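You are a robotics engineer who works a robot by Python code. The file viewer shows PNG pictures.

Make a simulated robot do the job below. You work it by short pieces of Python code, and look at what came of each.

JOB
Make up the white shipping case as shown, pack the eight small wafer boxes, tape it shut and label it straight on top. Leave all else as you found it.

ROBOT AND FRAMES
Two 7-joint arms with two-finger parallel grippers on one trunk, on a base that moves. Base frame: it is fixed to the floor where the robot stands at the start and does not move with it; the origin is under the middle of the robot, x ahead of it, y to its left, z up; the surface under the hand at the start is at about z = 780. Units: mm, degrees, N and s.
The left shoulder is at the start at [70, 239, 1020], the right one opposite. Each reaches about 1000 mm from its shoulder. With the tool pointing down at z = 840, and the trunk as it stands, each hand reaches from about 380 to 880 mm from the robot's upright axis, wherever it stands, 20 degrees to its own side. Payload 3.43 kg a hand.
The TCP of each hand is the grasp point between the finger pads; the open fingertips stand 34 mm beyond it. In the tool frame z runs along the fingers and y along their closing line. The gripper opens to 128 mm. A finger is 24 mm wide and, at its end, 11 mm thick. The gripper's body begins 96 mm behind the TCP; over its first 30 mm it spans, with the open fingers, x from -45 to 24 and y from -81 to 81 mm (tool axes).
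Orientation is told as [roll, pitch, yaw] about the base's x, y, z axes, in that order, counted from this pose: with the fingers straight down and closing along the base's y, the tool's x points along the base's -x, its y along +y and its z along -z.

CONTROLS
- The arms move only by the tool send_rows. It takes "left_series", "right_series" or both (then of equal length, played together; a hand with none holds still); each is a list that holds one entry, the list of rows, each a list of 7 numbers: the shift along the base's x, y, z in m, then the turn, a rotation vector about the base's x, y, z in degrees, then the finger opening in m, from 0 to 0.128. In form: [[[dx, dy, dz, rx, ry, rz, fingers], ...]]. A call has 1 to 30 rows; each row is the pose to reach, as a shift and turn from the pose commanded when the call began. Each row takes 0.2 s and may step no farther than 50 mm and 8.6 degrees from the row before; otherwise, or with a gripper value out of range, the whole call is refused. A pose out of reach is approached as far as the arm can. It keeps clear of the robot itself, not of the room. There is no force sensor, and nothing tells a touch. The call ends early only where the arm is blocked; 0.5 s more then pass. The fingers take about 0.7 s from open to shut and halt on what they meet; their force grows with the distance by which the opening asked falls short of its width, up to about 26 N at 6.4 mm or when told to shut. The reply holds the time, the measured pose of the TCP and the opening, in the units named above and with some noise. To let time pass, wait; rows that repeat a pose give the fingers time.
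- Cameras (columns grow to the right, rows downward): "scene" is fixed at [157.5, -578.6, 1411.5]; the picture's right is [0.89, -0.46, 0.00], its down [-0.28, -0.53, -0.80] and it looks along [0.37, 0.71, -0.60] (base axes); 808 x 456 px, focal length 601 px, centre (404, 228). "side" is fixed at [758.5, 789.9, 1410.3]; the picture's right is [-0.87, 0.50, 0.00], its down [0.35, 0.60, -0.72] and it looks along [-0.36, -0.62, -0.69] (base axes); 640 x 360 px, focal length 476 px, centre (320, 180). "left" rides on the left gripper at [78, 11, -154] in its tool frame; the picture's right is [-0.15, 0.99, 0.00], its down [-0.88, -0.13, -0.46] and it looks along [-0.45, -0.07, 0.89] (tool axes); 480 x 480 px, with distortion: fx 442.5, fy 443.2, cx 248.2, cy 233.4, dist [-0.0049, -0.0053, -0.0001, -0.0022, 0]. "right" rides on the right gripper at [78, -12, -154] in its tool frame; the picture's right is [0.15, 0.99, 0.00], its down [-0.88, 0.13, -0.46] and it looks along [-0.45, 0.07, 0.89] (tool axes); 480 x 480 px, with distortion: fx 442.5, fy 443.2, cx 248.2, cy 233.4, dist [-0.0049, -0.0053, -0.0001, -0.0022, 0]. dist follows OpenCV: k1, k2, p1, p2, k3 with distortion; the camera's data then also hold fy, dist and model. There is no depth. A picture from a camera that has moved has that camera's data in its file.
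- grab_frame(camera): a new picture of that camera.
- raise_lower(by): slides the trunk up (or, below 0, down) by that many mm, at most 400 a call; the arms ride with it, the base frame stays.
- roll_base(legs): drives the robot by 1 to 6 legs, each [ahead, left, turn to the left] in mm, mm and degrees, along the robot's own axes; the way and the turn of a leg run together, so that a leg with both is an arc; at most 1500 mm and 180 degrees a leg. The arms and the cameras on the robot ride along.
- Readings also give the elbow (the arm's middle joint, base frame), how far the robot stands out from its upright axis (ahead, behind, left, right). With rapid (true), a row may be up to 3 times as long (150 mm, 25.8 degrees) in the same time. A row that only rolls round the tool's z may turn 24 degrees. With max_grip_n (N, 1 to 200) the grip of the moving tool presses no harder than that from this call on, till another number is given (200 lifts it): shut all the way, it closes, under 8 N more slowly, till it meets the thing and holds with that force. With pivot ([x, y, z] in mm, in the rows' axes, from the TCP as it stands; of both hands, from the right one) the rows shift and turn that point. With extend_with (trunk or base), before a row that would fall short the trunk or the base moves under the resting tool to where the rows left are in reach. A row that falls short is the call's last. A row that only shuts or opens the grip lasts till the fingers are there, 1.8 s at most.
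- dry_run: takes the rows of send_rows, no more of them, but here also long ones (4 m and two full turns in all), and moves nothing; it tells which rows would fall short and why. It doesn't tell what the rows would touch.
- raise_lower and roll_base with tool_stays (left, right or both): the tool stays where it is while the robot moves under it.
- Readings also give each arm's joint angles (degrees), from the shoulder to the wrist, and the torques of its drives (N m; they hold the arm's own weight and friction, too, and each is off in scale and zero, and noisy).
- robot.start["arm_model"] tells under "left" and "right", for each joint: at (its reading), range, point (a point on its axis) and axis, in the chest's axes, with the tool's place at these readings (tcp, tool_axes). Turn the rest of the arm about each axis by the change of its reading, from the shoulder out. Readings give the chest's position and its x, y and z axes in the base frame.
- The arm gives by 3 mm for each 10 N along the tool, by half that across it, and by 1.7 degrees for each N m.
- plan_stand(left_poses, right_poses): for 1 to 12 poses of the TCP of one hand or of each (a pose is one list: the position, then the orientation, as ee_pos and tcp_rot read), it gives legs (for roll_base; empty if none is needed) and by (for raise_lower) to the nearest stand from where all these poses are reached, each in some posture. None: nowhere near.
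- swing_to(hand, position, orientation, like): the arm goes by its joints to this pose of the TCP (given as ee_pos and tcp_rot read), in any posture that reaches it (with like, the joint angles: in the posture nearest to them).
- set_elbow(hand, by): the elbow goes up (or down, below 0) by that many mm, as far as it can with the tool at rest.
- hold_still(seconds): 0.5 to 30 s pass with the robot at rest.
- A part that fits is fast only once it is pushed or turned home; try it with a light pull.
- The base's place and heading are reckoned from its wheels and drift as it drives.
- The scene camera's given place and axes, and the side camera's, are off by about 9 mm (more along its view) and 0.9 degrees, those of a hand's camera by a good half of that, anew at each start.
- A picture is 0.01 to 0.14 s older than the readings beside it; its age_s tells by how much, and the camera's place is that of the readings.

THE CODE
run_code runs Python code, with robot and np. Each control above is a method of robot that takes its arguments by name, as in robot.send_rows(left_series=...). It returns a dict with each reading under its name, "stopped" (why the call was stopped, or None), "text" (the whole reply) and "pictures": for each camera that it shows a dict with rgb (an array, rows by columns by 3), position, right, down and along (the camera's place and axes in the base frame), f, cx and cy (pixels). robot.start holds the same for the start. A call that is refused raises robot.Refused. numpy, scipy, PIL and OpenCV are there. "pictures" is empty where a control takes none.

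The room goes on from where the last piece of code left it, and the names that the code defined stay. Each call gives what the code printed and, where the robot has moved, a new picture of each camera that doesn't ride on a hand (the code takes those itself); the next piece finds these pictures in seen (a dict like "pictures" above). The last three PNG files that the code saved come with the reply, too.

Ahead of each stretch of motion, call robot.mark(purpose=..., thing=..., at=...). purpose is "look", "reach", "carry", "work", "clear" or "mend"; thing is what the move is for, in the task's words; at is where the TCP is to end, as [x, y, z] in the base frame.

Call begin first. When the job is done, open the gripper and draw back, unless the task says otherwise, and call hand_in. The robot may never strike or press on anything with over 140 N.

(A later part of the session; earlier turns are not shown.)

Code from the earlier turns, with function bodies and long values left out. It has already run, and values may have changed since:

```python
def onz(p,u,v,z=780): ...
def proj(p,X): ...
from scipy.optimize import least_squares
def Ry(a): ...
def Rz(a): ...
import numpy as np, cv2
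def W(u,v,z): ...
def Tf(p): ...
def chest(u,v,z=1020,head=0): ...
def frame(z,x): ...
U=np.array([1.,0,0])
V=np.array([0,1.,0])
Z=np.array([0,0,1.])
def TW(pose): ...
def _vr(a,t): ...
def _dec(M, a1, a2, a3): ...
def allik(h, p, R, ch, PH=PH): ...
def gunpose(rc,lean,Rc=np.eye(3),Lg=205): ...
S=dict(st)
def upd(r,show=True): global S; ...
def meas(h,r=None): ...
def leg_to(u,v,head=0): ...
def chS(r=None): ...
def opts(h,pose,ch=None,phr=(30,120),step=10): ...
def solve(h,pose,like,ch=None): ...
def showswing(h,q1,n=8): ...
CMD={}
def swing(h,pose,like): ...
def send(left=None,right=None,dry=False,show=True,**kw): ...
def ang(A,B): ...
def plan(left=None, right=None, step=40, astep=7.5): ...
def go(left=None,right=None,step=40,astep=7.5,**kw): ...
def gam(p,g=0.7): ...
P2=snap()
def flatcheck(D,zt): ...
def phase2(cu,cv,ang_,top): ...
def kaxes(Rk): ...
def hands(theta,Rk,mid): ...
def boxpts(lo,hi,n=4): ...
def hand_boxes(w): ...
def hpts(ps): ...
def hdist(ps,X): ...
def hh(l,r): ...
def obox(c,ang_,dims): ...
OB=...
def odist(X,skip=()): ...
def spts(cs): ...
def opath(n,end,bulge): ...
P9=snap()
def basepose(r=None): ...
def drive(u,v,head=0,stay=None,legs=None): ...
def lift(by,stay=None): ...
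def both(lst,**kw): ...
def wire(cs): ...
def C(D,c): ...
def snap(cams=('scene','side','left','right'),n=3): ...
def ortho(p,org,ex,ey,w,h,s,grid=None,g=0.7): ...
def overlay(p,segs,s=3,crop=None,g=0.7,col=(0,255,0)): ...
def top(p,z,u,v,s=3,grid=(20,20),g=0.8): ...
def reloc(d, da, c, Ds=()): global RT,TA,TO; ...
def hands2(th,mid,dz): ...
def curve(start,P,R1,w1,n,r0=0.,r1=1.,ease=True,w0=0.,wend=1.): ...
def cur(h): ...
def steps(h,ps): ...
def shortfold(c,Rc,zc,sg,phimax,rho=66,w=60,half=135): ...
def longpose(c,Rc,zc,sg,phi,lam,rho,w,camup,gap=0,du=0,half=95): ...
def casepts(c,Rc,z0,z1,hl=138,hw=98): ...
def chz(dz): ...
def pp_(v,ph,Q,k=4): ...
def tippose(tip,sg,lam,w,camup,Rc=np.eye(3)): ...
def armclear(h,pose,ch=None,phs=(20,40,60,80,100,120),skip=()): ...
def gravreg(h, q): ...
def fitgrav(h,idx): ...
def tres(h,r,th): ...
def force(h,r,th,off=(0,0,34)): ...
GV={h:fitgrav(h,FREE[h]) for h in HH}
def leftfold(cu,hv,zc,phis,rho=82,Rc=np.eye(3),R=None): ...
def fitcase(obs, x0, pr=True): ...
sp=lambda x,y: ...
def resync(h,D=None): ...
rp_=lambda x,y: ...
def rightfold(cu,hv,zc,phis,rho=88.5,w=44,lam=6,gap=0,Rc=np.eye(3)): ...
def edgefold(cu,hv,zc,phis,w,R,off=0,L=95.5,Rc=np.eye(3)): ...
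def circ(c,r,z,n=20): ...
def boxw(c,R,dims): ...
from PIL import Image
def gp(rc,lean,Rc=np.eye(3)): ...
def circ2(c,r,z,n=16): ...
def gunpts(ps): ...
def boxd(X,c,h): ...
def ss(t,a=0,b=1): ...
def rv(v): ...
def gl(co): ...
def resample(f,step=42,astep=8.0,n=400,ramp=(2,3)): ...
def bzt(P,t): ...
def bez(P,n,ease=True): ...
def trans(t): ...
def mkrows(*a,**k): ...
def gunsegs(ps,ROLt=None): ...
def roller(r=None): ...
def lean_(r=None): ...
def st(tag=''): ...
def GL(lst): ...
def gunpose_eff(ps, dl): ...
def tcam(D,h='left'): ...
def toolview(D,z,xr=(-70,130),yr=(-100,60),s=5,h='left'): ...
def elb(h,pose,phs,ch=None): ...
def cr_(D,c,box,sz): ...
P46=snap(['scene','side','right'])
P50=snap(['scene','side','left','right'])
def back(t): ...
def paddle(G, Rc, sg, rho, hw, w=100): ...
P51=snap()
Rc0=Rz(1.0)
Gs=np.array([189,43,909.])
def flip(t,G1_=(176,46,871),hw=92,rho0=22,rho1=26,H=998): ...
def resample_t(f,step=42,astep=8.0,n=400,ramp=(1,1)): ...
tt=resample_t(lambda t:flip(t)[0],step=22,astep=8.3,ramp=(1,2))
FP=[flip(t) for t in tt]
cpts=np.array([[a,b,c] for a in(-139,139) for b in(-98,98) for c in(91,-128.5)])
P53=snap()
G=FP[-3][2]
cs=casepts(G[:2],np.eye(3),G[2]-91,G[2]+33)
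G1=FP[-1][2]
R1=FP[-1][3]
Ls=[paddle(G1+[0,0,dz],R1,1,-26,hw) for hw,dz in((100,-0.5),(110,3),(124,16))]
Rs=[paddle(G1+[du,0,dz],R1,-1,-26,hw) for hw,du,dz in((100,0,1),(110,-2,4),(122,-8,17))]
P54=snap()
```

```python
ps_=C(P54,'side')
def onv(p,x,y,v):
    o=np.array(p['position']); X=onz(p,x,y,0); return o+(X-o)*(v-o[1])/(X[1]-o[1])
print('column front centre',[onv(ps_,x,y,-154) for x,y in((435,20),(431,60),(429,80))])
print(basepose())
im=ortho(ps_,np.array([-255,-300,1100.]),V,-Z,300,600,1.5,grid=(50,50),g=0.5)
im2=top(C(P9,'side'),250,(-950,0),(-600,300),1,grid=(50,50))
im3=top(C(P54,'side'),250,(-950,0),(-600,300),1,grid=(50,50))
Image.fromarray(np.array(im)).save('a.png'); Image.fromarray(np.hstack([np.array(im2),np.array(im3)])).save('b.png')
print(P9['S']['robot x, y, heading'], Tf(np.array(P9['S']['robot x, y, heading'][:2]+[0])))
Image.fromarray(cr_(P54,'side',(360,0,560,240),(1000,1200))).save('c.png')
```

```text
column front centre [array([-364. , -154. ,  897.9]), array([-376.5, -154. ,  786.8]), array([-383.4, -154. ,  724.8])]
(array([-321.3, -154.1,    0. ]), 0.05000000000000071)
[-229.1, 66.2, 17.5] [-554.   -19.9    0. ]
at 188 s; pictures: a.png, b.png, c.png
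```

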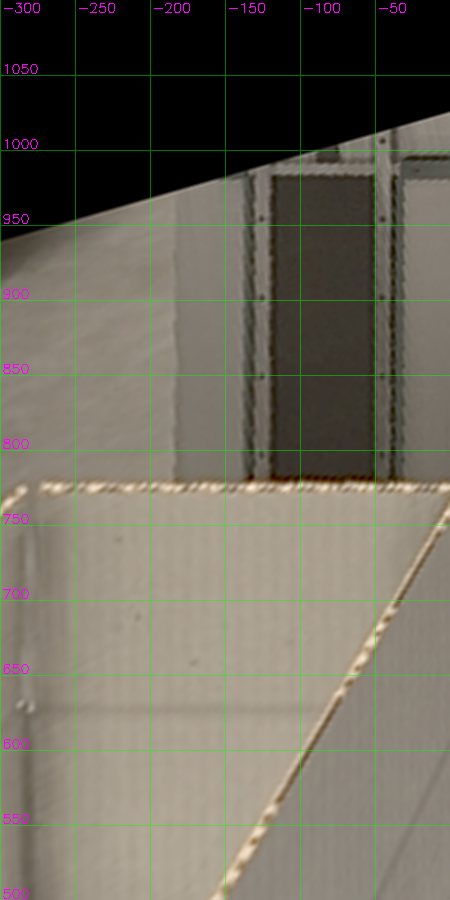

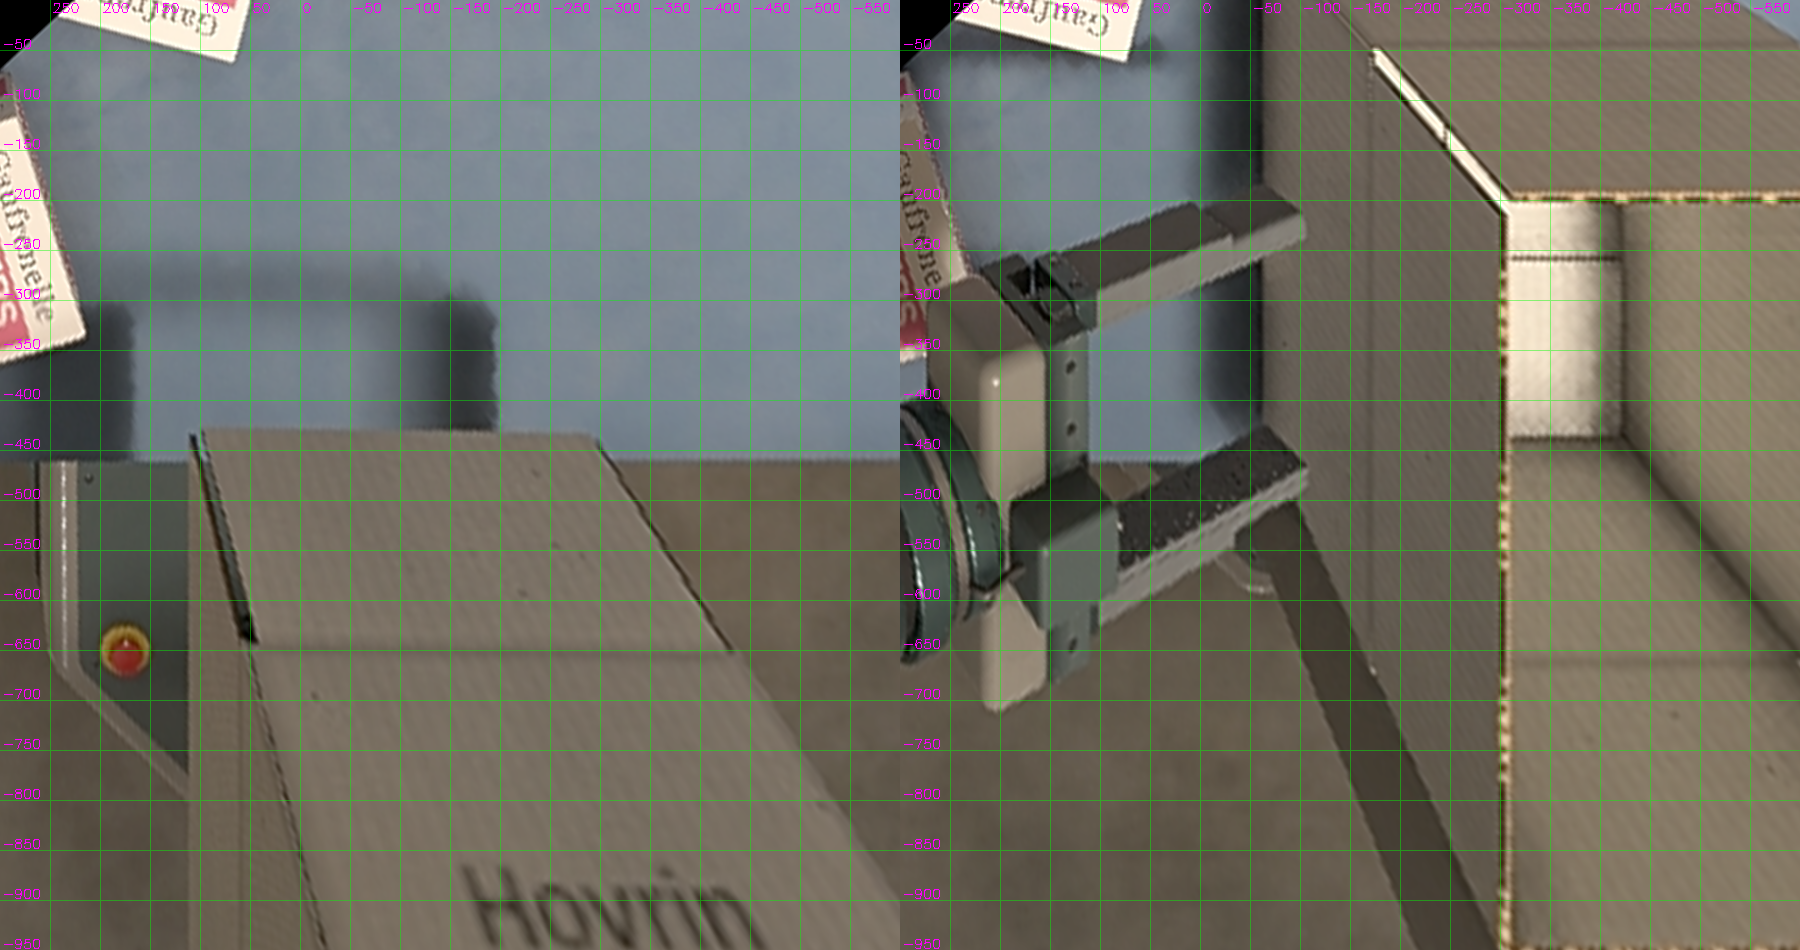

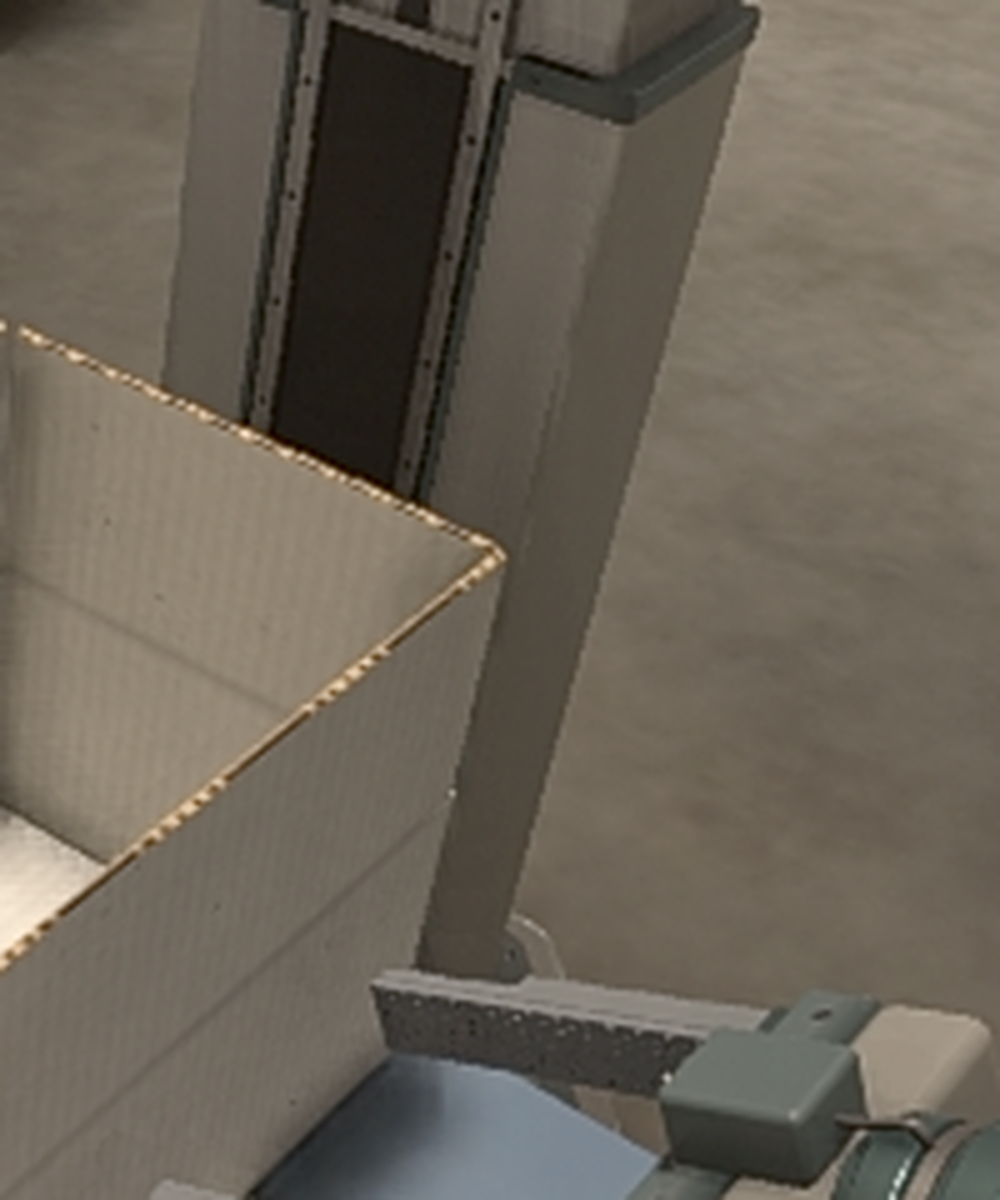

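```python
RD=frame(-Z,-U)
def Rt(psi,tau=0): return Rz(psi)@Ry(tau)@RD
def bpose(c,ztop,psi,tau,w=128,dep=13):
    R=Rt(psi,tau); return (np.array([c[0],c[1],ztop-dep])-21*R[:,2],R,w)
BX={'b1':(167,345,14),'b2':(301,277,74),'b3':(392,-153,52),'b4':(459,-376,89),'b5':(576,-411,0),'b6':(485,-680,20),'b7':(630,-520,60),'b8':(645,0,55)}
def mkob(c,a,h): return (np.array(c,float),Rz(a),np.array(h,float))
for k_,(a,b,c) in BX.items(): OB[k_]=mkob((a,b,801.5),c,(59,27,21))
OB['wall']=mkob((779,-200,1200),0,(50,1500,1200))
OB['gus']=mkob((310,-500,880),-11.8,(25,130,100))
OB['disp']=mkob((590,-160,825),0,(58,62,45))
CC=np.array([177.,47.]); CY=0.0
def caseobs(CC,CY):
    Rc=Rz(CY); c=np.array([CC[0],CC[1],890.])
    for n,o,h in(('cN',(-136.5,0,0),(1.5,97,108)),('cF',(136.5,0,0),(1.5,97,108)),('cL',(0,96.5,0),(137,1.5,110)),('cR',(0,-96.5,0),(137,1.5,110))):
        OB[n]=(c+Rc@np.array(o,float),Rc,np.array(h,float))
OB.pop('case',None); caseobs(CC,CY)
print(hand_boxes(100) if True else 0)
print(hpts((np.zeros(3),np.eye(3),100)).shape)
```

```text
[((-12, -61.0, -12), (12, 61.0, 34)), ((-12, -70.0, -96), (12, 70.0, -12)), ((-45, -81, -126), (24, 81, -96)), ((-36, -81, -158), (36, 81, -126)), ((-48, -48, -290), (48, 48, -158)), ((55, -32, -195), (112, 32, -138))]
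(750, 3)
at 188 s; pictures: none, as the robot has not moved
```

```python
ZT0=822.5; ZF=787
def slot(uo,layer,psi,tau,w=0,dz=0):
    c=CC+Rz(CY)[:2,:2]@np.array([uo,0.]); return bpose(c,ZF+42*layer+dz,psi+CY,tau,w)
SH={'left':np.array([66.2,237.2,1.1]),'right':np.array([66.2,-241.7,0.1])}
def armd(h,pose,E,ch,skip=()):
    sh=Tf(ch[0]+ch[1]@SH[h]); wr=pose[0]-181*pose[1][:,2]
    f=odist(np.array([E+(wr-E)*t for t in np.linspace(0,1,14)]),skip=skip); u_=odist(np.array([E+(sh-E)*t for t in np.linspace(0,1,12)]),skip=skip)
    return (f[0],f[1]-52) if f[1]-52<u_[1]-65 else (u_[0],u_[1]-65)
def rep(h,pose,ch=None,skip=(),phs=(30,50,70,90),nm=''):
    ch=ch or chS(); Q,M,E=allik(h,*TW(pose[:2]),ch); out=[]
    for ph in phs:
        i=int((ph+180)//5); b=np.argmax(M[:,i])
        if M[b,i]<0: out.append('%d:--'%ph); continue
        d=armd(h,pose,Tf(E[i]),ch,skip); out.append('%d: m%d q4=%d %s%d'%(ph,M[b,i],Q[b,i,3],d[0][:3],d[1]))
    i=int((70+180)//5); br=[(int(Q[b,i,5]),int(Q[b,i,6])) for b in range(4) if M[b,i]>0]
    print(nm,h[0],np.round(pose[0]),'hand',odist(hpts((pose[0],pose[1],128)),skip=skip),out,'q6,q7',br)
rep('left',bpose(BX['b1'],ZT0,-76,-8),skip=('b1',),nm='b1'); rep('left',slot(90,1,0,-8),nm='+90')
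rep('left',bpose(BX['b2'],ZT0,-16,0),skip=('b2',),nm='b2'); rep('left',slot(30,1,0,0),nm='+30')
rep('left',bpose(BX['b2'],ZT0,-196,0),skip=('b2',),nm='b2alt'); rep('left',slot(-30,1,180,0),nm='-30')
rep('right',bpose(BX['b3'],ZT0,142,-8),skip=('b3',),nm='b3'); rep('right',slot(-90,1,180,-8),nm='-90')
rep('right',bpose(BX['b3'],ZT0,-38,0),skip=('b3',),nm='b3alt'); rep('right',slot(30,1,0,0),nm='+30')
rep('right',bpose(BX['b4'],ZT0,179,0),skip=('b4',),nm='b4'); rep('right',slot(-30,1,180,0),nm='-30')
```

```text
b1 l [166. 348. 830.] hand ('b2', 49) ['30:--', '50: m11 q4=99 cL175', '70: m26 q4=99 cL175', '90: m42 q4=99 cL175'] q6,q7 [(88, 120), (-88, -59)]
+90 l [264.  47. 837.] hand ('cL', 11) ['30: m1 q4=104 cL-52', '50: m11 q4=104 cL-45', '70: m24 q4=104 cL-21', '90: m39 q4=104 cL2'] q6,q7 [(90, -121), (-90, 58)]
b2 l [301. 277. 830.] hand ('cL', 42) ['30: m3 q4=82 cL80', '50: m12 q4=82 cL80', '70: m24 q4=82 cL80', '90: m38 q4=82 cL80'] q6,q7 [(90, -171), (-90, 8)]
+30 l [207.  47. 837.] hand ('cL', 11) ['30:--', '50: m4 q4=109 cL-48', '70: m19 q4=109 cL-22', '90: m34 q4=109 cL2'] q6,q7 [(95, -118), (-95, 61)]
b2alt l [301. 277. 830.] hand ('cL', 44) ['30: m3 q4=82 cL80', '50: m12 q4=82 cL80', '70: m24 q4=82 cL80', '90: m38 q4=82 cL80'] q6,q7 [(90, 8), (-90, -171)]
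-30 l [147.  47. 837.] hand ('cL', 11) ['30:--', '50: m2 q4=119 cL-52', '70: m17 q4=119 cL-26', '90: m24 q4=119 cL-1'] q6,q7 [(97, 68), (-97, -111)]
b3 r [ 394. -155.  830.] hand ('gun', 57) ['30: m16 q4=42 car19', '50: m21 q4=42 car11', '70: m23 q4=42 car8', '90: m24 q4=42 car9'] q6,q7 [(84, 78), (-84, -101)]
-90 r [ 90.  47. 837.] hand ('cL', 11) ['30:--', '50: m10 q4=84 cR-37', '70: m13 q4=84 cR-18', '90: m11 q4=84 cR-1'] q6,q7 [(91, 93), (-91, -86)]
b3alt r [ 392. -153.  830.] hand ('cF', 12) ['30: m16 q4=51 car33', '50: m22 q4=51 car23', '70: m25 q4=51 car19', '90: m25 q4=51 car21'] q6,q7 [(84, -94), (-84, 85)]
+30 r [207.  47. 837.] hand ('cL', 11) ['30: m5 q4=69 cR-38', '50: m9 q4=69 cR-27', '70: m11 q4=69 cR-12', '90: m11 q4=69 cR2'] q6,q7 [(89, -99), (-89, 80)]
b4 r [ 459. -376.  830.] hand ('b5', 47) ['30: m12 q4=41 car-47', '50: m25 q4=41 car-46', '70: m32 q4=41 car-36', '90: m39 q4=41 car-23'] q6,q7 [(82, 24), (-82, -155)]
-30 r [147.  47. 837.] hand ('cL', 11) ['30: m3 q4=80 cR-46', '50: m11 q4=80 cR-33', '70: m13 q4=80 cR-15', '90: m11 q4=80 cR0'] q6,q7 [(91, 90), (-91, -89)]
at 188 s; pictures: none, as the robot has not moved
```

```python
def score(h,pose,ch,skip=(),phs=(70,90)):
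    Q,M,E=allik(h,*TW(pose[:2]),ch); out=[]
    for ph in phs:
        i=int((ph+180)//5); b=np.argmax(M[:,i])
        out.append(None if M[b,i]<0 else (int(M[b,i]),int(armd(h,pose,Tf(E[i]),ch,skip)[1])))
    return out
tests=[('left','b1',bpose(BX['b1'],ZT0,-76,-8)),('left','b2',bpose(BX['b2'],ZT0,-16,0)),('left','+90',slot(90,1,0,-8)),('left','+30',slot(30,1,0,0)),('left','up',slot(30,1,0,0,dz=225)),('left','b8',bpose(BX['b8'],ZT0,145,20)),
('right','b3',bpose(BX['b3'],ZT0,142,-8)),('right','b4',bpose(BX['b4'],ZT0,179,0)),('right','-90',slot(-90,1,180,-8)),('right','-30',slot(-30,1,180,0)),('right','up',slot(-30,1,180,0,dz=225)),
('right','b5',bpose(BX['b5'],ZT0,90,0)),('right','b6',bpose(BX['b6'],ZT0,110,10)),('right','b7',bpose(BX['b7'],ZT0,150,15)),('right','b8',bpose(BX['b8'],ZT0,145,20)),('right','L2',slot(-90,2,180,10)),('right','L2f',slot(90,2,180,10))]
for stand in [(-321,-154,1380,0),(-321,-154,1450,0),(-200,-154,1400,0),(-200,-154,1450,15),(-180,-130,1400,20),(-160,-140,1440,20),(-130,-160,1440,10)]:
    ch=chest(*stand); print(stand)
    print('   ',' '.join('%s%s:%s'%(h[0],n,'/'.join('--' if s is None else '%d,%d'%s for s in score(h,p,ch,skip=(n,)))) for h,n,p in tests))
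```

```text
(-321, -154, 1380, 0)
    lb1:35,175/49,175 lb2:35,80/46,80 l+90:34,-1/47,14 l+30:29,-1/42,14 lup:10,185/28,207 lb8:--/-- rb3:--/-- rb4:--/-- r-90:12,-4/9,10 r-30:11,-1/9,12 rup:12,193/13,207 rb5:--/-- rb6:--/-- rb7:--/-- rb8:--/-- rL2:12,8/9,8 rL2f:9,36/8,44
(-321, -154, 1450, 0)
    lb1:42,175/54,175 lb2:43,80/52,80 l+90:42,14/53,23 l+30:36,12/48,23 lup:15,195/31,209 lb8:--/-- rb3:--/-- rb4:--/-- r-90:9,7/6,18 r-30:8,11/6,20 rup:13,201/12,209 rb5:--/-- rb6:--/-- rb7:--/-- rb8:--/-- rL2:12,8/8,8 rL2f:5,45/4,47
(-200, -154, 1400, 0)
    lb1:34,175/41,175 lb2:32,80/45,80 l+90:32,-5/33,9 l+30:27,-5/29,10 lup:8,181/8,206 lb8:--/-- rb3:31,-16/31,-3 rb4:37,-15/48,10 r-90:11,-5/7,12 r-30:12,-3/8,14 rup:10,156/9,208 rb5:--/-- rb6:42,6/42,25 rb7:--/-- rb8:--/-- rL2:8,8/3,8 rL2f:12,31/10,43
(-200, -154, 1450, 15)
    lb1:40,175/53,175 lb2:40,80/51,80 l+90:39,8/42,19 l+30:34,7/41,19 lup:13,192/21,208 lb8:--/-- rb3:41,-17/49,4 rb4:36,-5/48,22 r-90:23,2/19,19 r-30:24,3/20,20 rup:15,155/23,209 rb5:28,64/28,78 rb6:47,16/49,37 rb7:18,72/18,79 rb8:--/-- rL2:19,8/14,8 rL2f:27,36/24,47
(-180, -130, 1400, 20)
    lb1:35,175/46,175 lb2:34,80/46,80 l+90:33,-3/39,12 l+30:29,-2/38,12 lup:10,184/19,207 lb8:--/-- rb3:34,-32/48,-2 rb4:33,-18/46,19 r-90:31,-5/26,15 r-30:29,-4/28,16 rup:10,129/21,209 rb5:38,39/48,76 rb6:40,-5/50,26 rb7:41,37/48,71 rb8:--/-- rL2:16,8/18,8 rL2f:23,27/33,43
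(-160, -140, 1440, 20)
    lb1:39,175/50,175 lb2:37,80/49,80 l+90:37,4/38,16 l+30:32,3/37,16 lup:12,189/18,208 lb8:--/-- rb3:38,-24/52,6 rb4:36,-8/45,26 r-90:28,1/23,20 r-30:29,2/25,21 rup:12,145/24,209 rb5:42,53/51,88 rb6:43,6/53,35 rb7:43,52/50,85 rb8:--/-- rL2:21,8/15,8 rL2f:27,32/30,47
(-130, -160, 1440, 10)
    lb1:37,175/44,175 lb2:35,80/48,80 l+90:34,0/34,13 l+30:31,1/31,13 lup:6,185/6,207 lb8:--/-- rb3:39,-22/46,7 rb4:36,-2/49,32 r-90:15,2/10,20 r-30:17,3/11,20 rup:14,148/13,209 rb5:42,58/51,92 rb6:41,6/51,38 rb7:47,56/51,89 rb8:--/-- rL2:10,8/3,8 rL2f:20,34/16,47
at 188 s; pictures: none, as the robot has not moved
```

```python
def capsule(D,h,cam,rs=(40,52)):
    p=C(D,cam); r=D['S']; pl,Rl=meas(h,r); wr=pl-181*Rl[:,2]; E=Tf(np.array(r[h+'_elbow'])); o=np.array(p['position']); segs=[(wr,E)]
    for R_ in rs:
        for s in(-1,1):
            n=np.cross(E-wr,wr-o); n/=np.linalg.norm(n); segs.append((wr+s*R_*n,E+s*R_*n))
    return np.array(overlay(p,segs,2))
a=capsule(P51,'left','side'); b=capsule(P46,'left','side'); c=capsule(P50,'right','scene')
Image.fromarray(np.vstack([a,b])).save('a.png'); Image.fromarray(c).save('b.png')
```

```text
at 188 s; pictures: a.png, b.png
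```

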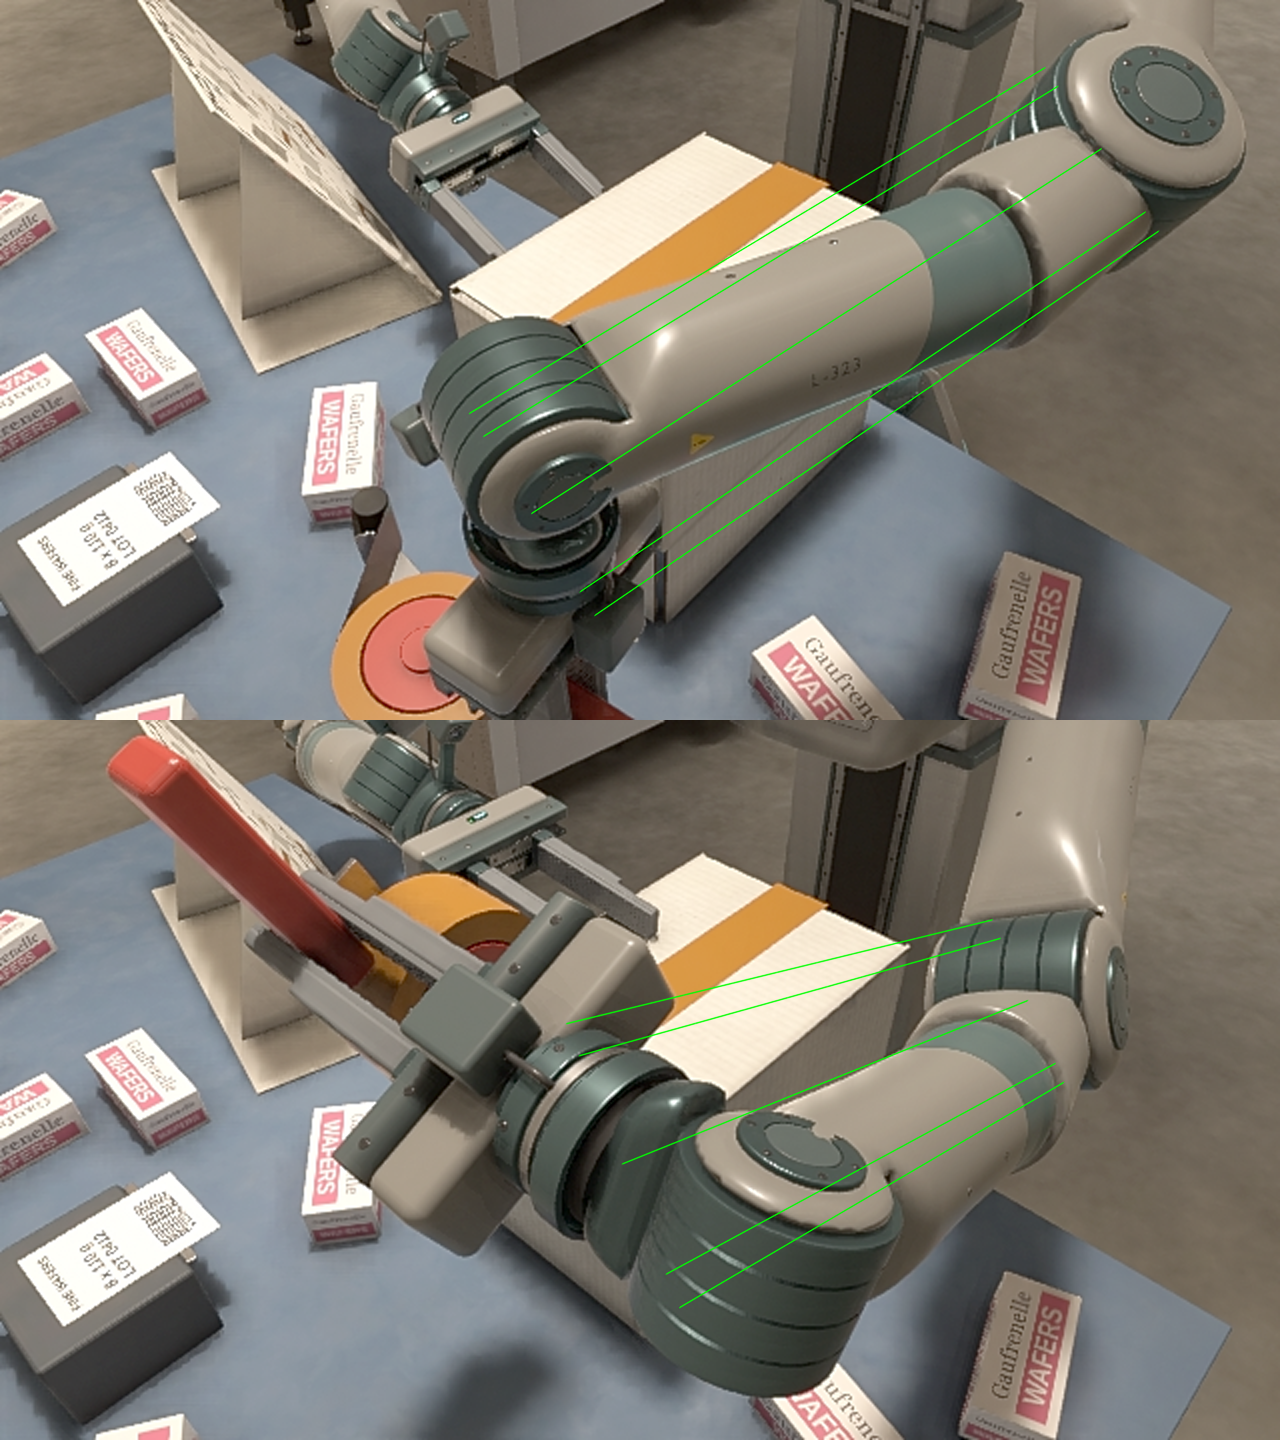

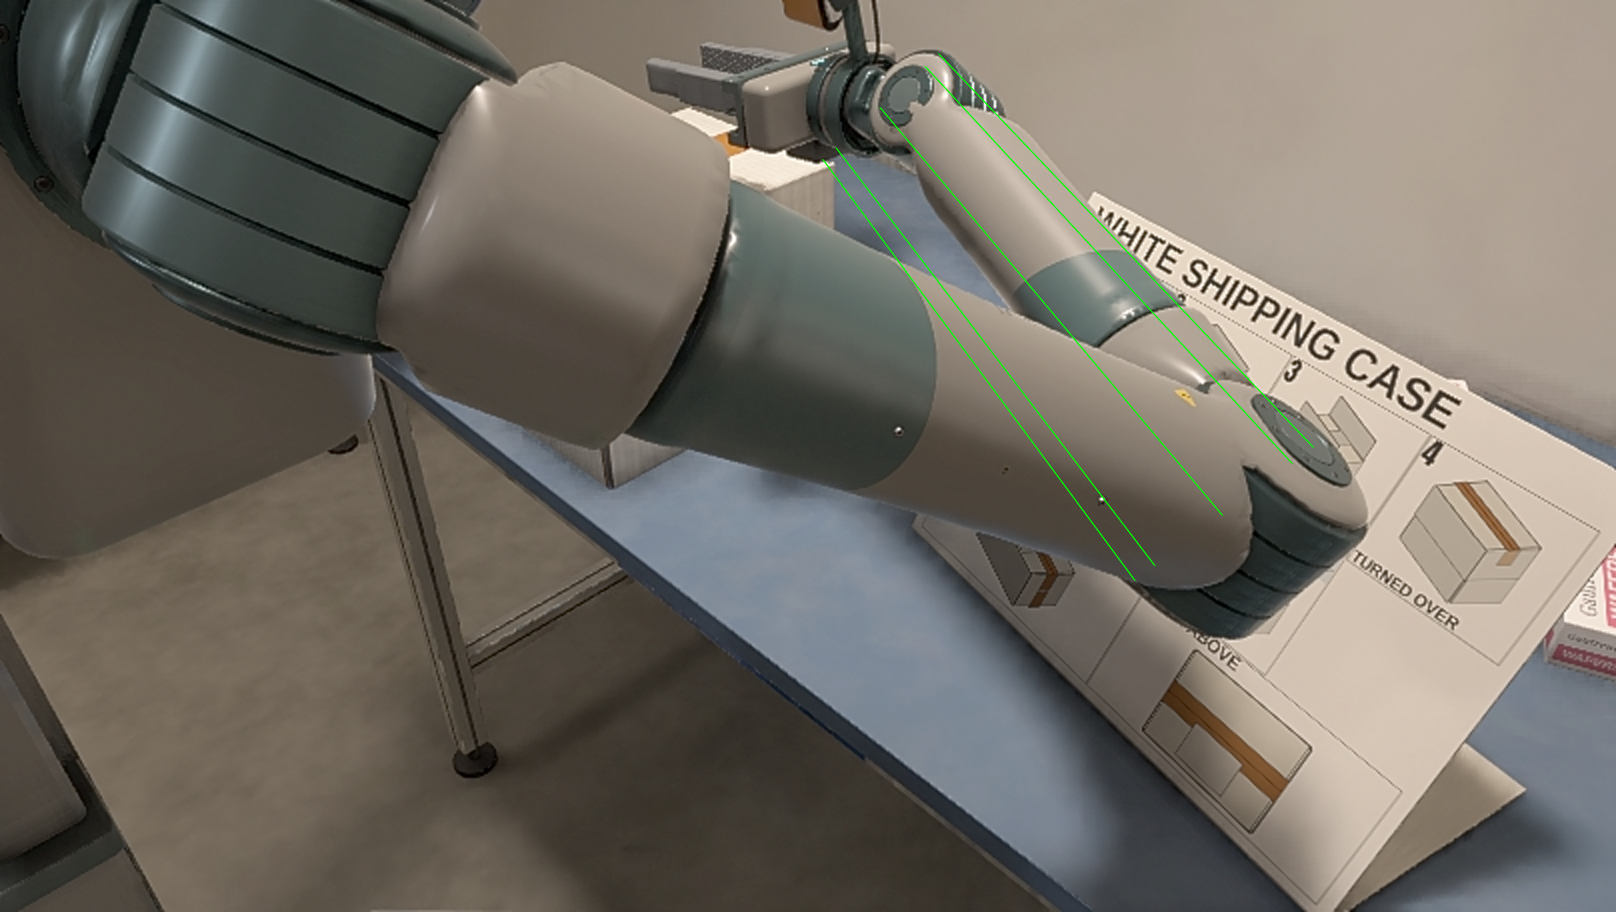

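```python
def armd(h,pose,E,ch,skip=()):
    sh=Tf(ch[0]+ch[1]@SH[h]); wr=pose[0]-236*pose[1][:,2]
    f=odist(np.array([E+(wr-E)*t for t in np.linspace(0,1,14)]),skip=skip); u_=odist(np.array([E+(sh-E)*t for t in np.linspace(0,1,12)]),skip=skip)
    return (f[0],f[1]-52) if f[1]-52<u_[1]-65 else (u_[0],u_[1]-65)
for stand in [(-321,-154,1274,0),(-321,-154,1340,0),(-200,-154,1340,0),(-200,-154,1380,15),(-180,-130,1340,20),(-160,-110,1380,20),(-130,-100,1380,15),(-100,-100,1400,10),(-140,-60,1380,25)]:
    ch=chest(*stand); print(stand)
    print('   ',' '.join('%s%s:%s'%(h[0],n,'/'.join('--' if s is None else '%d,%d'%s for s in score(h,p,ch,skip=(n,)))) for h,n,p in tests))
```

```text
(-321, -154, 1274, 0)
    lb1:26,191/42,191 lb2:25,96/38,96 l+90:24,15/39,41 l+30:19,16/35,42 lup:5,186/23,243 lb8:--/-- rb3:23,20/23,26 rb4:32,-6/36,7 r-90:13,21/11,39 r-30:13,24/11,41 rup:7,185/13,235 rb5:--/-- rb6:--/-- rb7:--/-- rb8:--/-- rL2:12,51/10,61 rL2f:11,61/11,76
(-321, -154, 1340, 0)
    lb1:31,191/46,191 lb2:31,96/43,96 l+90:30,28/44,48 l+30:25,28/39,49 lup:8,206/26,250 lb8:--/-- rb3:16,44/16,46 rb4:18,12/18,16 r-90:12,31/10,46 r-30:12,34/10,48 rup:11,206/13,250 rb5:--/-- rb6:--/-- rb7:--/-- rb8:--/-- rL2:12,61/9,61 rL2f:10,71/9,82
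(-200, -154, 1340, 0)
    lb1:28,191/34,191 lb2:26,96/41,96 l+90:25,20/25,42 l+30:21,21/21,43 lup:5,201/5,248 lb8:18,88/18,96 rb3:32,-9/34,14 rb4:31,-3/43,30 r-90:11,27/7,45 r-30:12,30/8,48 rup:9,130/9,210 rb5:23,48/23,60 rb6:36,8/45,34 rb7:15,50/15,56 rb8:--/-- rL2:7,58/3,61 rL2f:13,64/11,81
(-200, -154, 1380, 15)
    lb1:33,191/46,191 lb2:32,96/45,96 l+90:32,31/40,49 l+30:27,32/36,50 lup:9,210/18,252 lb8:--/-- rb3:34,-6/47,23 rb4:32,4/45,41 r-90:24,31/20,50 r-30:25,33/22,52 rup:10,125/23,219 rb5:38,49/47,82 rb6:38,14/48,45 rb7:41,46/43,76 rb8:--/-- rL2:17,61/14,61 rL2f:24,54/26,83
(-180, -130, 1340, 20)
    lb1:30,191/39,191 lb2:28,96/41,96 l+90:27,23/36,44 l+30:23,24/32,45 lup:7,203/18,249 lb8:--/-- rb3:29,-17/44,20 rb4:27,-11/41,36 r-90:27,17/27,47 r-30:23,9/29,48 rup:7,116/20,212 rb5:32,19/43,73 rb6:33,-2/44,34 rb7:43,19/51,65 rb8:--/-- rL2:10,51/18,61 rL2f:17,4/31,80
(-160, -110, 1380, 20)
    lb1:33,191/39,191 lb2:31,96/44,96 l+90:30,30/38,48 l+30:26,31/34,49 lup:8,211/16,251 lb8:--/-- rb3:32,-9/46,25 rb4:30,-2/44,40 r-90:30,27/27,51 r-30:26,20/29,52 rup:8,129/16,230 rb5:35,38/46,86 rb6:38,10/48,43 rb7:42,35/50,78 rb8:14,104/14,104 rL2:13,59/18,61 rL2f:20,19/33,83
(-130, -100, 1380, 15)
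    lb1:31,191/31,191 lb2:29,96/43,96 l+90:28,28/31,45 l+30:25,29/27,47 lup:7,207/8,250 lb8:--/-- rb3:31,-9/44,27 rb4:30,-2/43,41 r-90:27,27/21,52 r-30:26,18/23,53 rup:8,133/15,232 rb5:35,34/46,88 rb6:37,8/48,43 rb7:44,33/52,79 rb8:19,104/19,104 rL2:13,59/11,61 rL2f:19,17/30,84
(-100, -100, 1400, 10)
    lb1:29,191/29,191 lb2:30,96/38,96 l+90:26,29/26,46 l+30:23,31/23,47 lup:0,206/0,249 lb8:23,98/23,104 rb3:33,-4/45,31 rb4:31,4/45,46 r-90:21,32/14,54 r-30:23,29/17,55 rup:9,140/16,240 rb5:36,42/47,96 rb6:38,13/49,48 rb7:45,40/54,87 rb8:11,104/11,104 rL2:13,61/5,61 rL2f:21,29/23,85
(-140, -60, 1380, 25)
    lb1:33,191/35,191 lb2:30,96/43,96 l+90:30,30/28,47 l+30:26,31/29,49 lup:8,212/18,251 lb8:--/-- rb3:30,-14/37,23 rb4:30,-6/43,34 r-90:23,26/23,53 r-30:23,19/23,53 rup:3,152/3,234 rb5:34,31/46,82 rb6:39,10/46,42 rb7:37,29/45,74 rb8:36,75/44,104 rL2:10,54/15,61 rL2f:16,12/24,83
at 188 s; pictures: none, as the robot has not moved
```

```python
robot.mark(purpose='reach',thing='wafer boxes',at=W(167,345,900).tolist())
lift(106)
hl=bpose(BX['b1'],ZT0+75,-76,-8); hr=bpose(BX['b3'],ZT0+130,142,-8)
L=curve((CMD['left'][0],CMD['left'][1],100),[(175,280,1010),(168,345,970),hl[0]],hl[1],128,13)
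Rr=curve((CMD['right'][0],CMD['right'][1],100),[(220,-150,1050),(390,-155,1050),hr[0]],hr[1],128,13)
print(steps('left',L),steps('right',Rr))
print([odist(hpts(p)) for p in L]); print([odist(hpts(p)) for p in Rr])
d=send(left=L,right=Rr,dry=True)
```

```text
left meas-cmd [ 2.1  0.7 -0.1] 0.2
right meas-cmd [ 1.8 -0.5 -0.5] 0.3
t 190.2 stopped: None | base [32.7, 6.1, 17.1] chest z 1378.8
  left T [ 178.1  206.5 1009. ] z [0.0, -0.9, -0.44] x [-0.0, 0.44, -0.9] w 100.1 q [ 11  46  -3  88 111 -93 -83]
  right T [ 169.8 -112.3 1009.6] z [-0.0, 0.9, -0.44] x [0.0, -0.44, -0.9] w 99.5 q [  78   34 -118  110   -4    6   68]
(np.float64(19.5), np.float64(5.5)) (np.float64(27.2), np.float64(7.2))
[('cL', 33), ('cL', 44), ('cL', 57), ('cL', 73), ('cL', 90), ('cL', 108), ('b1', 123), ('b1', 107), ('b1', 93), ('b1', 79), ('b1', 66), ('b1', 55), ('b1', 47)]
[('cR', 30), ('cR', 36), ('cR', 41), ('card', 34), ('card', 15), ('card', 27), ('card', 39), ('card', 65), ('card', 65), ('card', 59), ('card', 59), ('card', 62), ('card', 64)]
every row is in reach
at 190 s; pictures: scene, side
```

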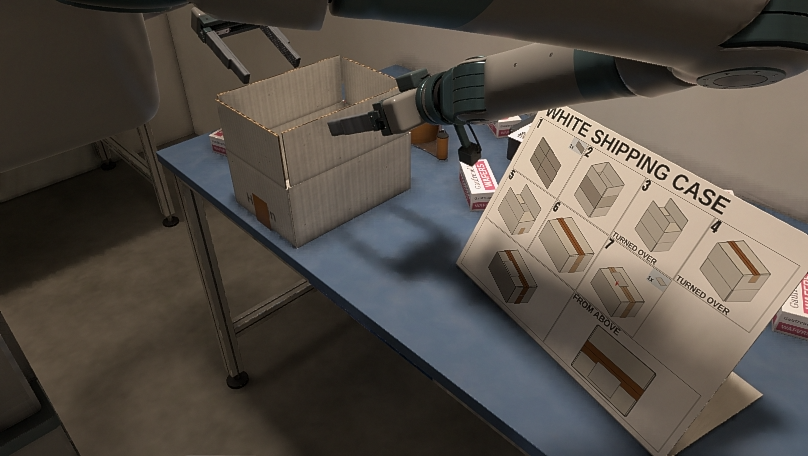

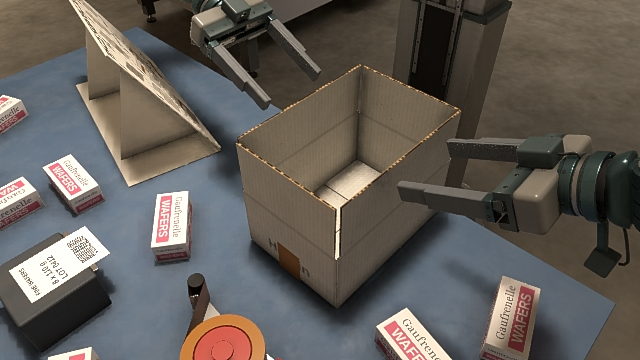

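```python
Rr=curve((CMD['right'][0],CMD['right'][1],100),[(175,-125,1110),(385,-135,1120),hr[0]],hr[1],128,13,r1=0.92)
print(steps('right',Rr),[odist(hpts(p))[1] for p in Rr])
d=send(left=L,right=Rr,dry=True)
robot.mark(purpose='reach',thing='wafer boxes',at=W(*hl[0]).tolist())
send(left=L,right=Rr)
P55=snap()
print(Tf(np.array(S['left_elbow'])),Tf(np.array(S['right_elbow'])))
Image.fromarray(np.hstack([cr_(P55,'left',(0,0,480,480),(800,800)),cr_(P55,'right',(0,0,480,480),(800,800))])).save('a.png')
```

```text
(np.float64(33.4), np.float64(7.8)) [31, 39, 51, 62, 68, 73, 71, 74, 83, 76, 71, 68, 64]
every row is in reach
t 193.8 stopped: None | base [32.7, 6.1, 17.1] chest z 1381.8
  left T [167.5 347.9 906.2] z [0.04, -0.14, -0.99] x [-0.24, 0.96, -0.15] w 125.8 q [ 11  58 -17  98  66 -86 -60]
  right T [ 393.2 -153.9  961.3] z [-0.11, 0.09, -0.99] x [0.78, -0.61, -0.14] w 125.7 q [  88    0 -126   49  -57   63   78]
[-178.1  441.8 1156.5] [ 174.8 -365.6 1346.8]
at 194 s; pictures: scene, side, a.png
```

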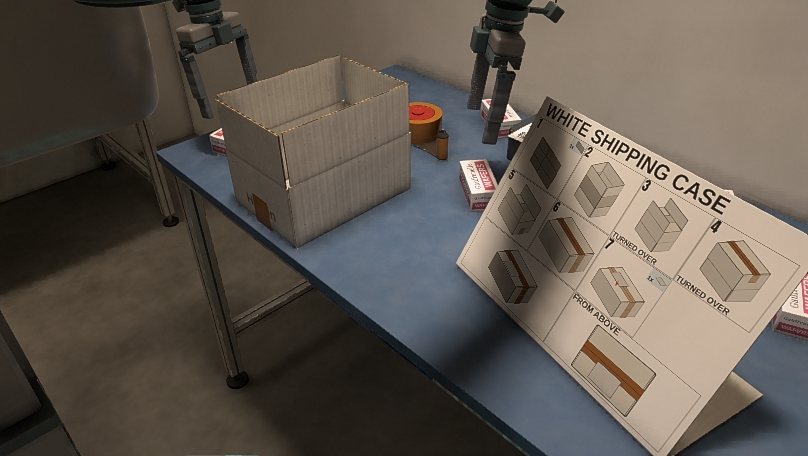

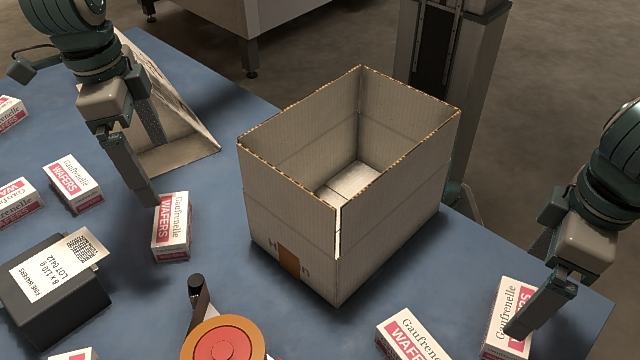

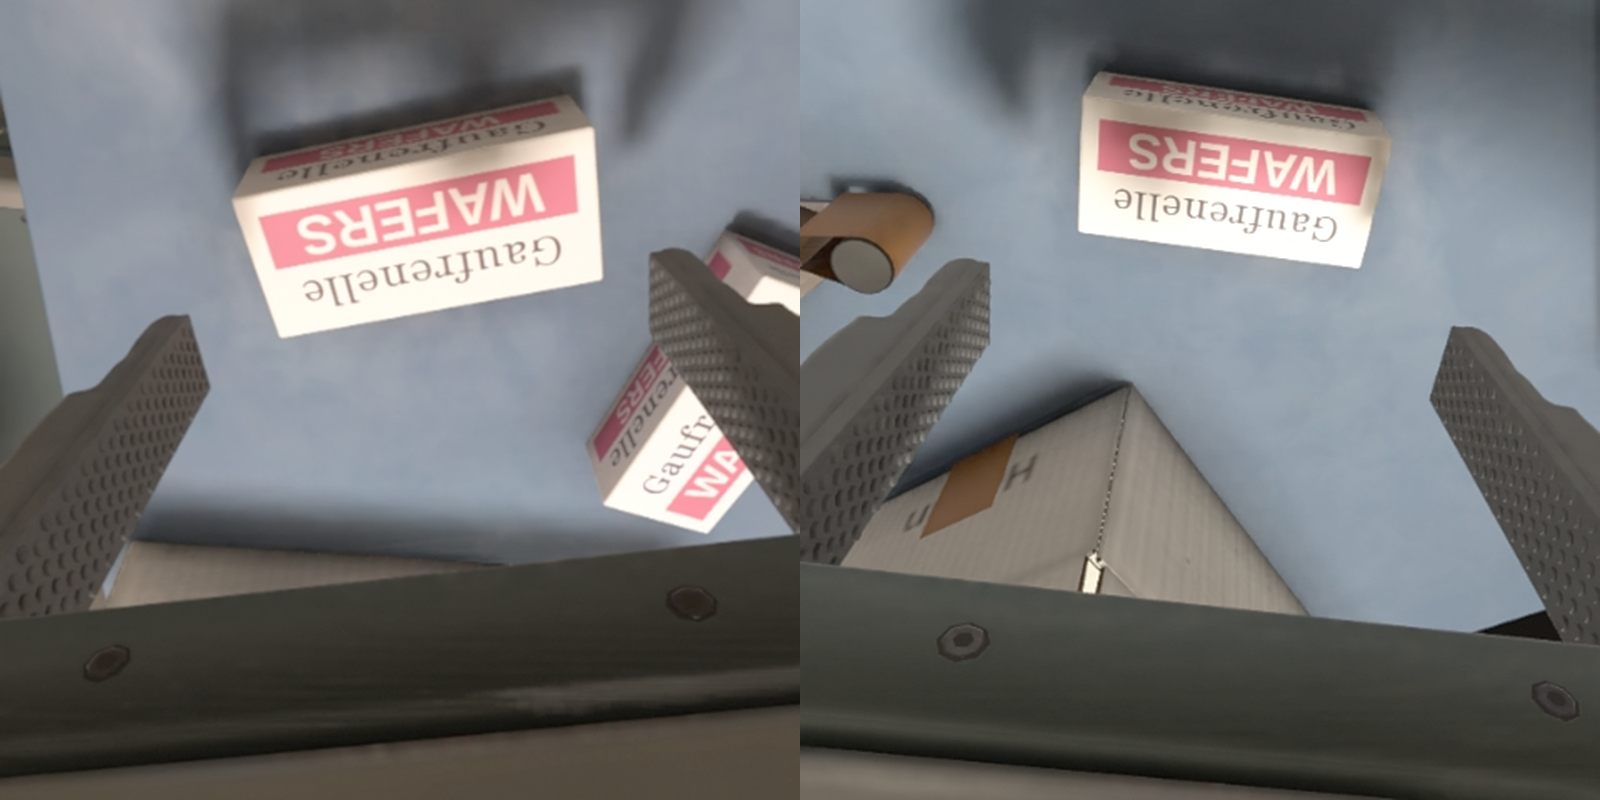

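```python
from scipy.ndimage import map_coordinates, gaussian_filter
from scipy.spatial import ConvexHull
def bcorn(x,dims,z0=780.5):
    R=Rz(x[2]); return np.array([[x[0],x[1],z0]+R@np.array([a*dims[0]/2,b*dims[1]/2,c*dims[2]]) for a in(-1,1) for b in(-1,1) for c in(0,1)])
def pj(p,X): return np.array([np.ravel(proj(p,x))[:2] for x in X])
def edgeobs(p,x,dims,rng=6,z0=780.5,thr=6):
    Xc=bcorn(x,dims,z0); uv=pj(p,Xc); hv=ConvexHull(uv).vertices; cen=uv.mean(0)
    img=gaussian_filter(p['rgb'][...,0].astype(float),0.6); H_,W_=img.shape; obs=[]
    for i,j in zip(hv,np.roll(hv,-1)):
        d=uv[j]-uv[i]; Ln=np.linalg.norm(d)
        if Ln<6: continue
        n=np.array([d[1],-d[0]])/Ln
        if n@(uv[i]-cen)<0: n=-n
        for t in np.linspace(0.12,0.88,max(3,min(12,int(Ln/5)))):
            q=pj(p,[Xc[i]+(Xc[j]-Xc[i])*t])[0]; s=np.arange(-rng,rng+.01,0.25); P_=q+s[:,None]*n
            if P_.min()<1 or P_[:,0].max()>W_-2 or P_[:,1].max()>H_-2: continue
            val=map_coordinates(img,[P_[:,1],P_[:,0]],order=1); g=-np.gradient(val,s); k=np.argmax(g)
            if g[k]>thr and 1<k<len(s)-2:
                w=np.clip(g-0.6*g[k],0,None)*(np.abs(s-s[k])<1.6); obs.append((i,j,t,q+n*(w@s/w.sum()),n))
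    return obs
BD=np.array([117.,54,42])
def fitbox(ps,x0,dims=None,free=False,z0=780.5,rngs=(14,6,3),show=None):
    dims=np.array(BD if dims is None else dims,float); x=np.array(x0,float)
    for rng in rngs:
        O_=[edgeobs(p,x,dims,rng,z0) for p in ps]
        def rs(y):
            Xc=bcorn(y[:3],y[3:] if free else dims,z0)
            return np.array([ (pj(p,[Xc[i]+(Xc[j]-Xc[i])*t])[0]-q)@n for p,ob in zip(ps,O_) for i,j,t,q,n in ob])
        r=least_squares(rs,np.r_[x,dims] if free else x,loss='cauchy',f_scale=1.0); x=r.x[:3]
        if free: dims=r.x[3:]
    e=np.abs(rs(r.x)); print('  fit',np.round(x,1),np.round(dims,1) if free else '','n',len(e),'med %.2f'%np.median(e),'inl %.2f'%(e<1.5).mean())
    return x,dims
def bsegs(x,dims=None,z0=780.5):
    X=bcorn(x,BD if dims is None else dims,z0); return [(X[i],X[j]) for i in range(8) for j in range(i) if bin(i^j).count('1')==1]
pl_=C(P55,'left'); pr_=C(P55,'right')
x1,d1=fitbox([pl_],BX['b1'],free=True); x3,d3=fitbox([pr_],BX['b3'],free=True)
Image.fromarray(np.hstack([np.array(overlay(pl_,bsegs(x1,d1),3,(100,20,400,240))),np.array(overlay(pr_,bsegs(x3,d3),3,(110,0,410,220)))])).save('a.png')
print(S['left_gripper_width'],S['right_gripper_width'])
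```

```text
fit [170.1 343.5  17.1] [115.9  52.3  42.4] n 57 med 0.09 inl 0.98
  fit [ 392.4 -156.2   52.5] [114.9  51.9  43.4] n 52 med 0.10 inl 1.00
125.8 125.7
at 194 s; pictures: a.png
```

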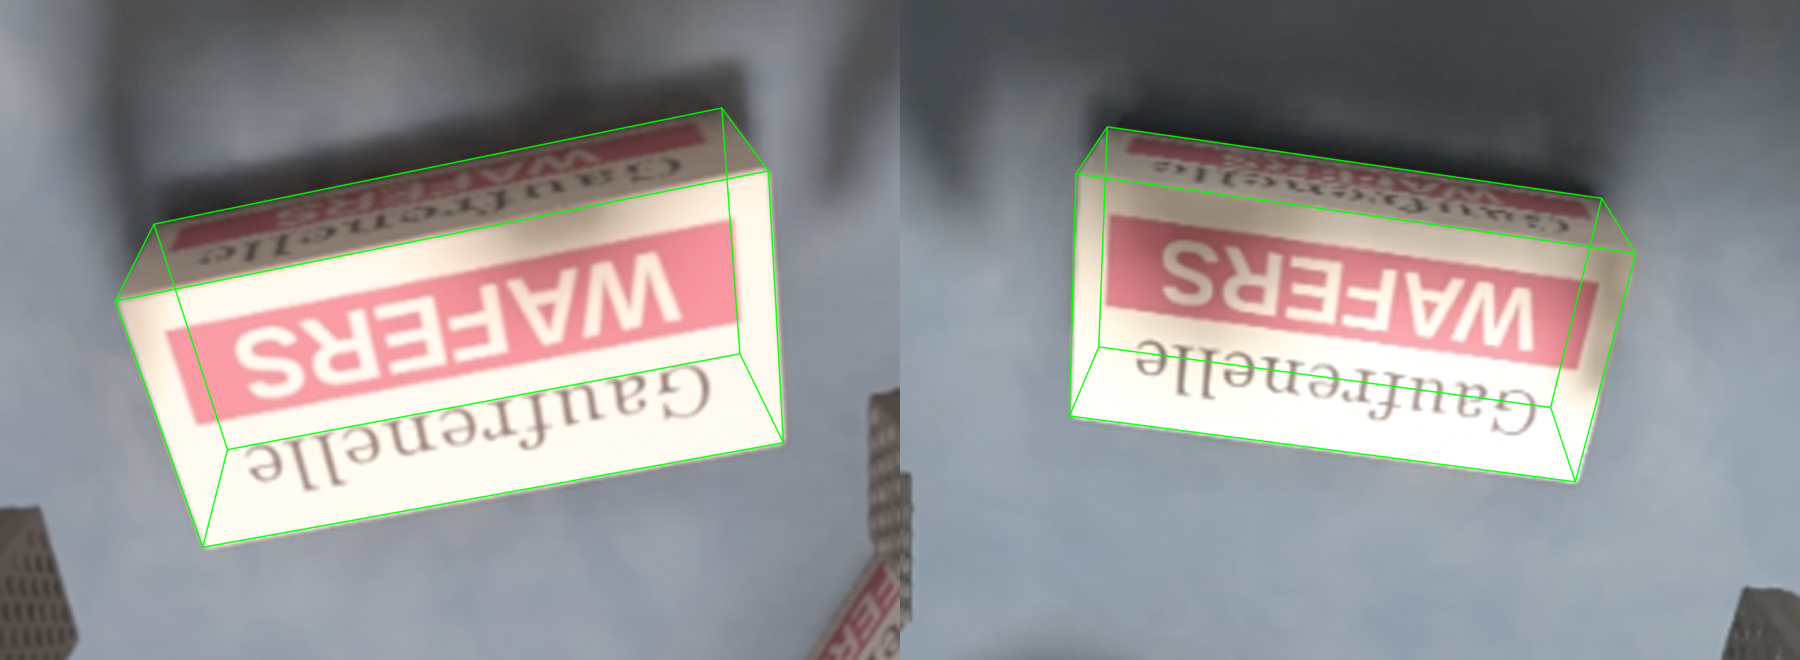

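```python
BD=np.array([115.4,52.1,43.0]); ZT0=823.5
x1,_=fitbox([pl_],x1); x3,_=fitbox([pr_],x3)
k=0.6
print('near-left corner',onz(pl_,128*k,542*k,781),'edge',onz(pl_,505*k,565*k,781))
print('far-right corner',onz(pr_,330*k,381*k,781),'edges',onz(pr_,510*k,615*k,781),onz(pr_,90*k,500*k,781))
LM={'b1':x1.copy(),'b3':x3.copy()}
robot.mark(purpose='reach',thing='wafer boxes (stand within reach of all)',at=W(*hr[0]).tolist())
drive(-160,-110,20,stay='both')
P56=snap()
print(basepose(),Tf(np.array(S['left_elbow'])),Tf(np.array(S['right_elbow'])))
pl_=C(P56,'left'); pr_=C(P56,'right')
y1,_=fitbox([pl_],x1,rngs=(25,14,6,3)); y3,_=fitbox([pr_],x3,rngs=(25,14,6,3))
Image.fromarray(np.hstack([np.array(overlay(pl_,bsegs(y1),2)),np.array(overlay(pr_,bsegs(y3),2))])).save('a.png')
```

```text
fit [170.1 343.7  17.1]  n 57 med 0.19 inl 0.98
  fit [ 392.3 -156.2   52.5]  n 52 med 0.12 inl 1.00
near-left corner [ 38.5 142.5 781. ] edge [238.6 141.8 781. ]
far-right corner [314.1 -52.5 781. ] edges [ 96.5 -52.5 781. ] [312.8 120.3 781. ]
left meas-cmd [-2.9 -0.3  1.2] 0.4
right meas-cmd [-3.8  0.1  0.6] 0.3
base T [-158.  -114.7    0. ] 20.2
t 198.1 stopped: None | base [177.3, 91.7, 37.2] chest z 1379.9
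  left T [163.4 347.5 906.5] z [0.03, -0.14, -0.99] x [-0.25, 0.96, -0.14] w 125.8 q [ 18  47 -30 115  57 -96 -56]
  right T [ 390.5 -154.7  960.9] z [-0.11, 0.09, -0.99] x [0.78, -0.61, -0.14] w 125.7 q [ 106   33 -148  113  -86   35  125]
(array([-158. , -114.7,    0. ]), 20.150000000000002) [-172.7  464.2 1101.5] [ 395.  -394.4 1453.5]
  fit [166.9 345.9  17.7]  n 57 med 0.44 inl 0.98
  fit [ 391.1 -153.2   53. ]  n 53 med 0.11 inl 1.00
at 198 s; pictures: scene, side, a.png
```

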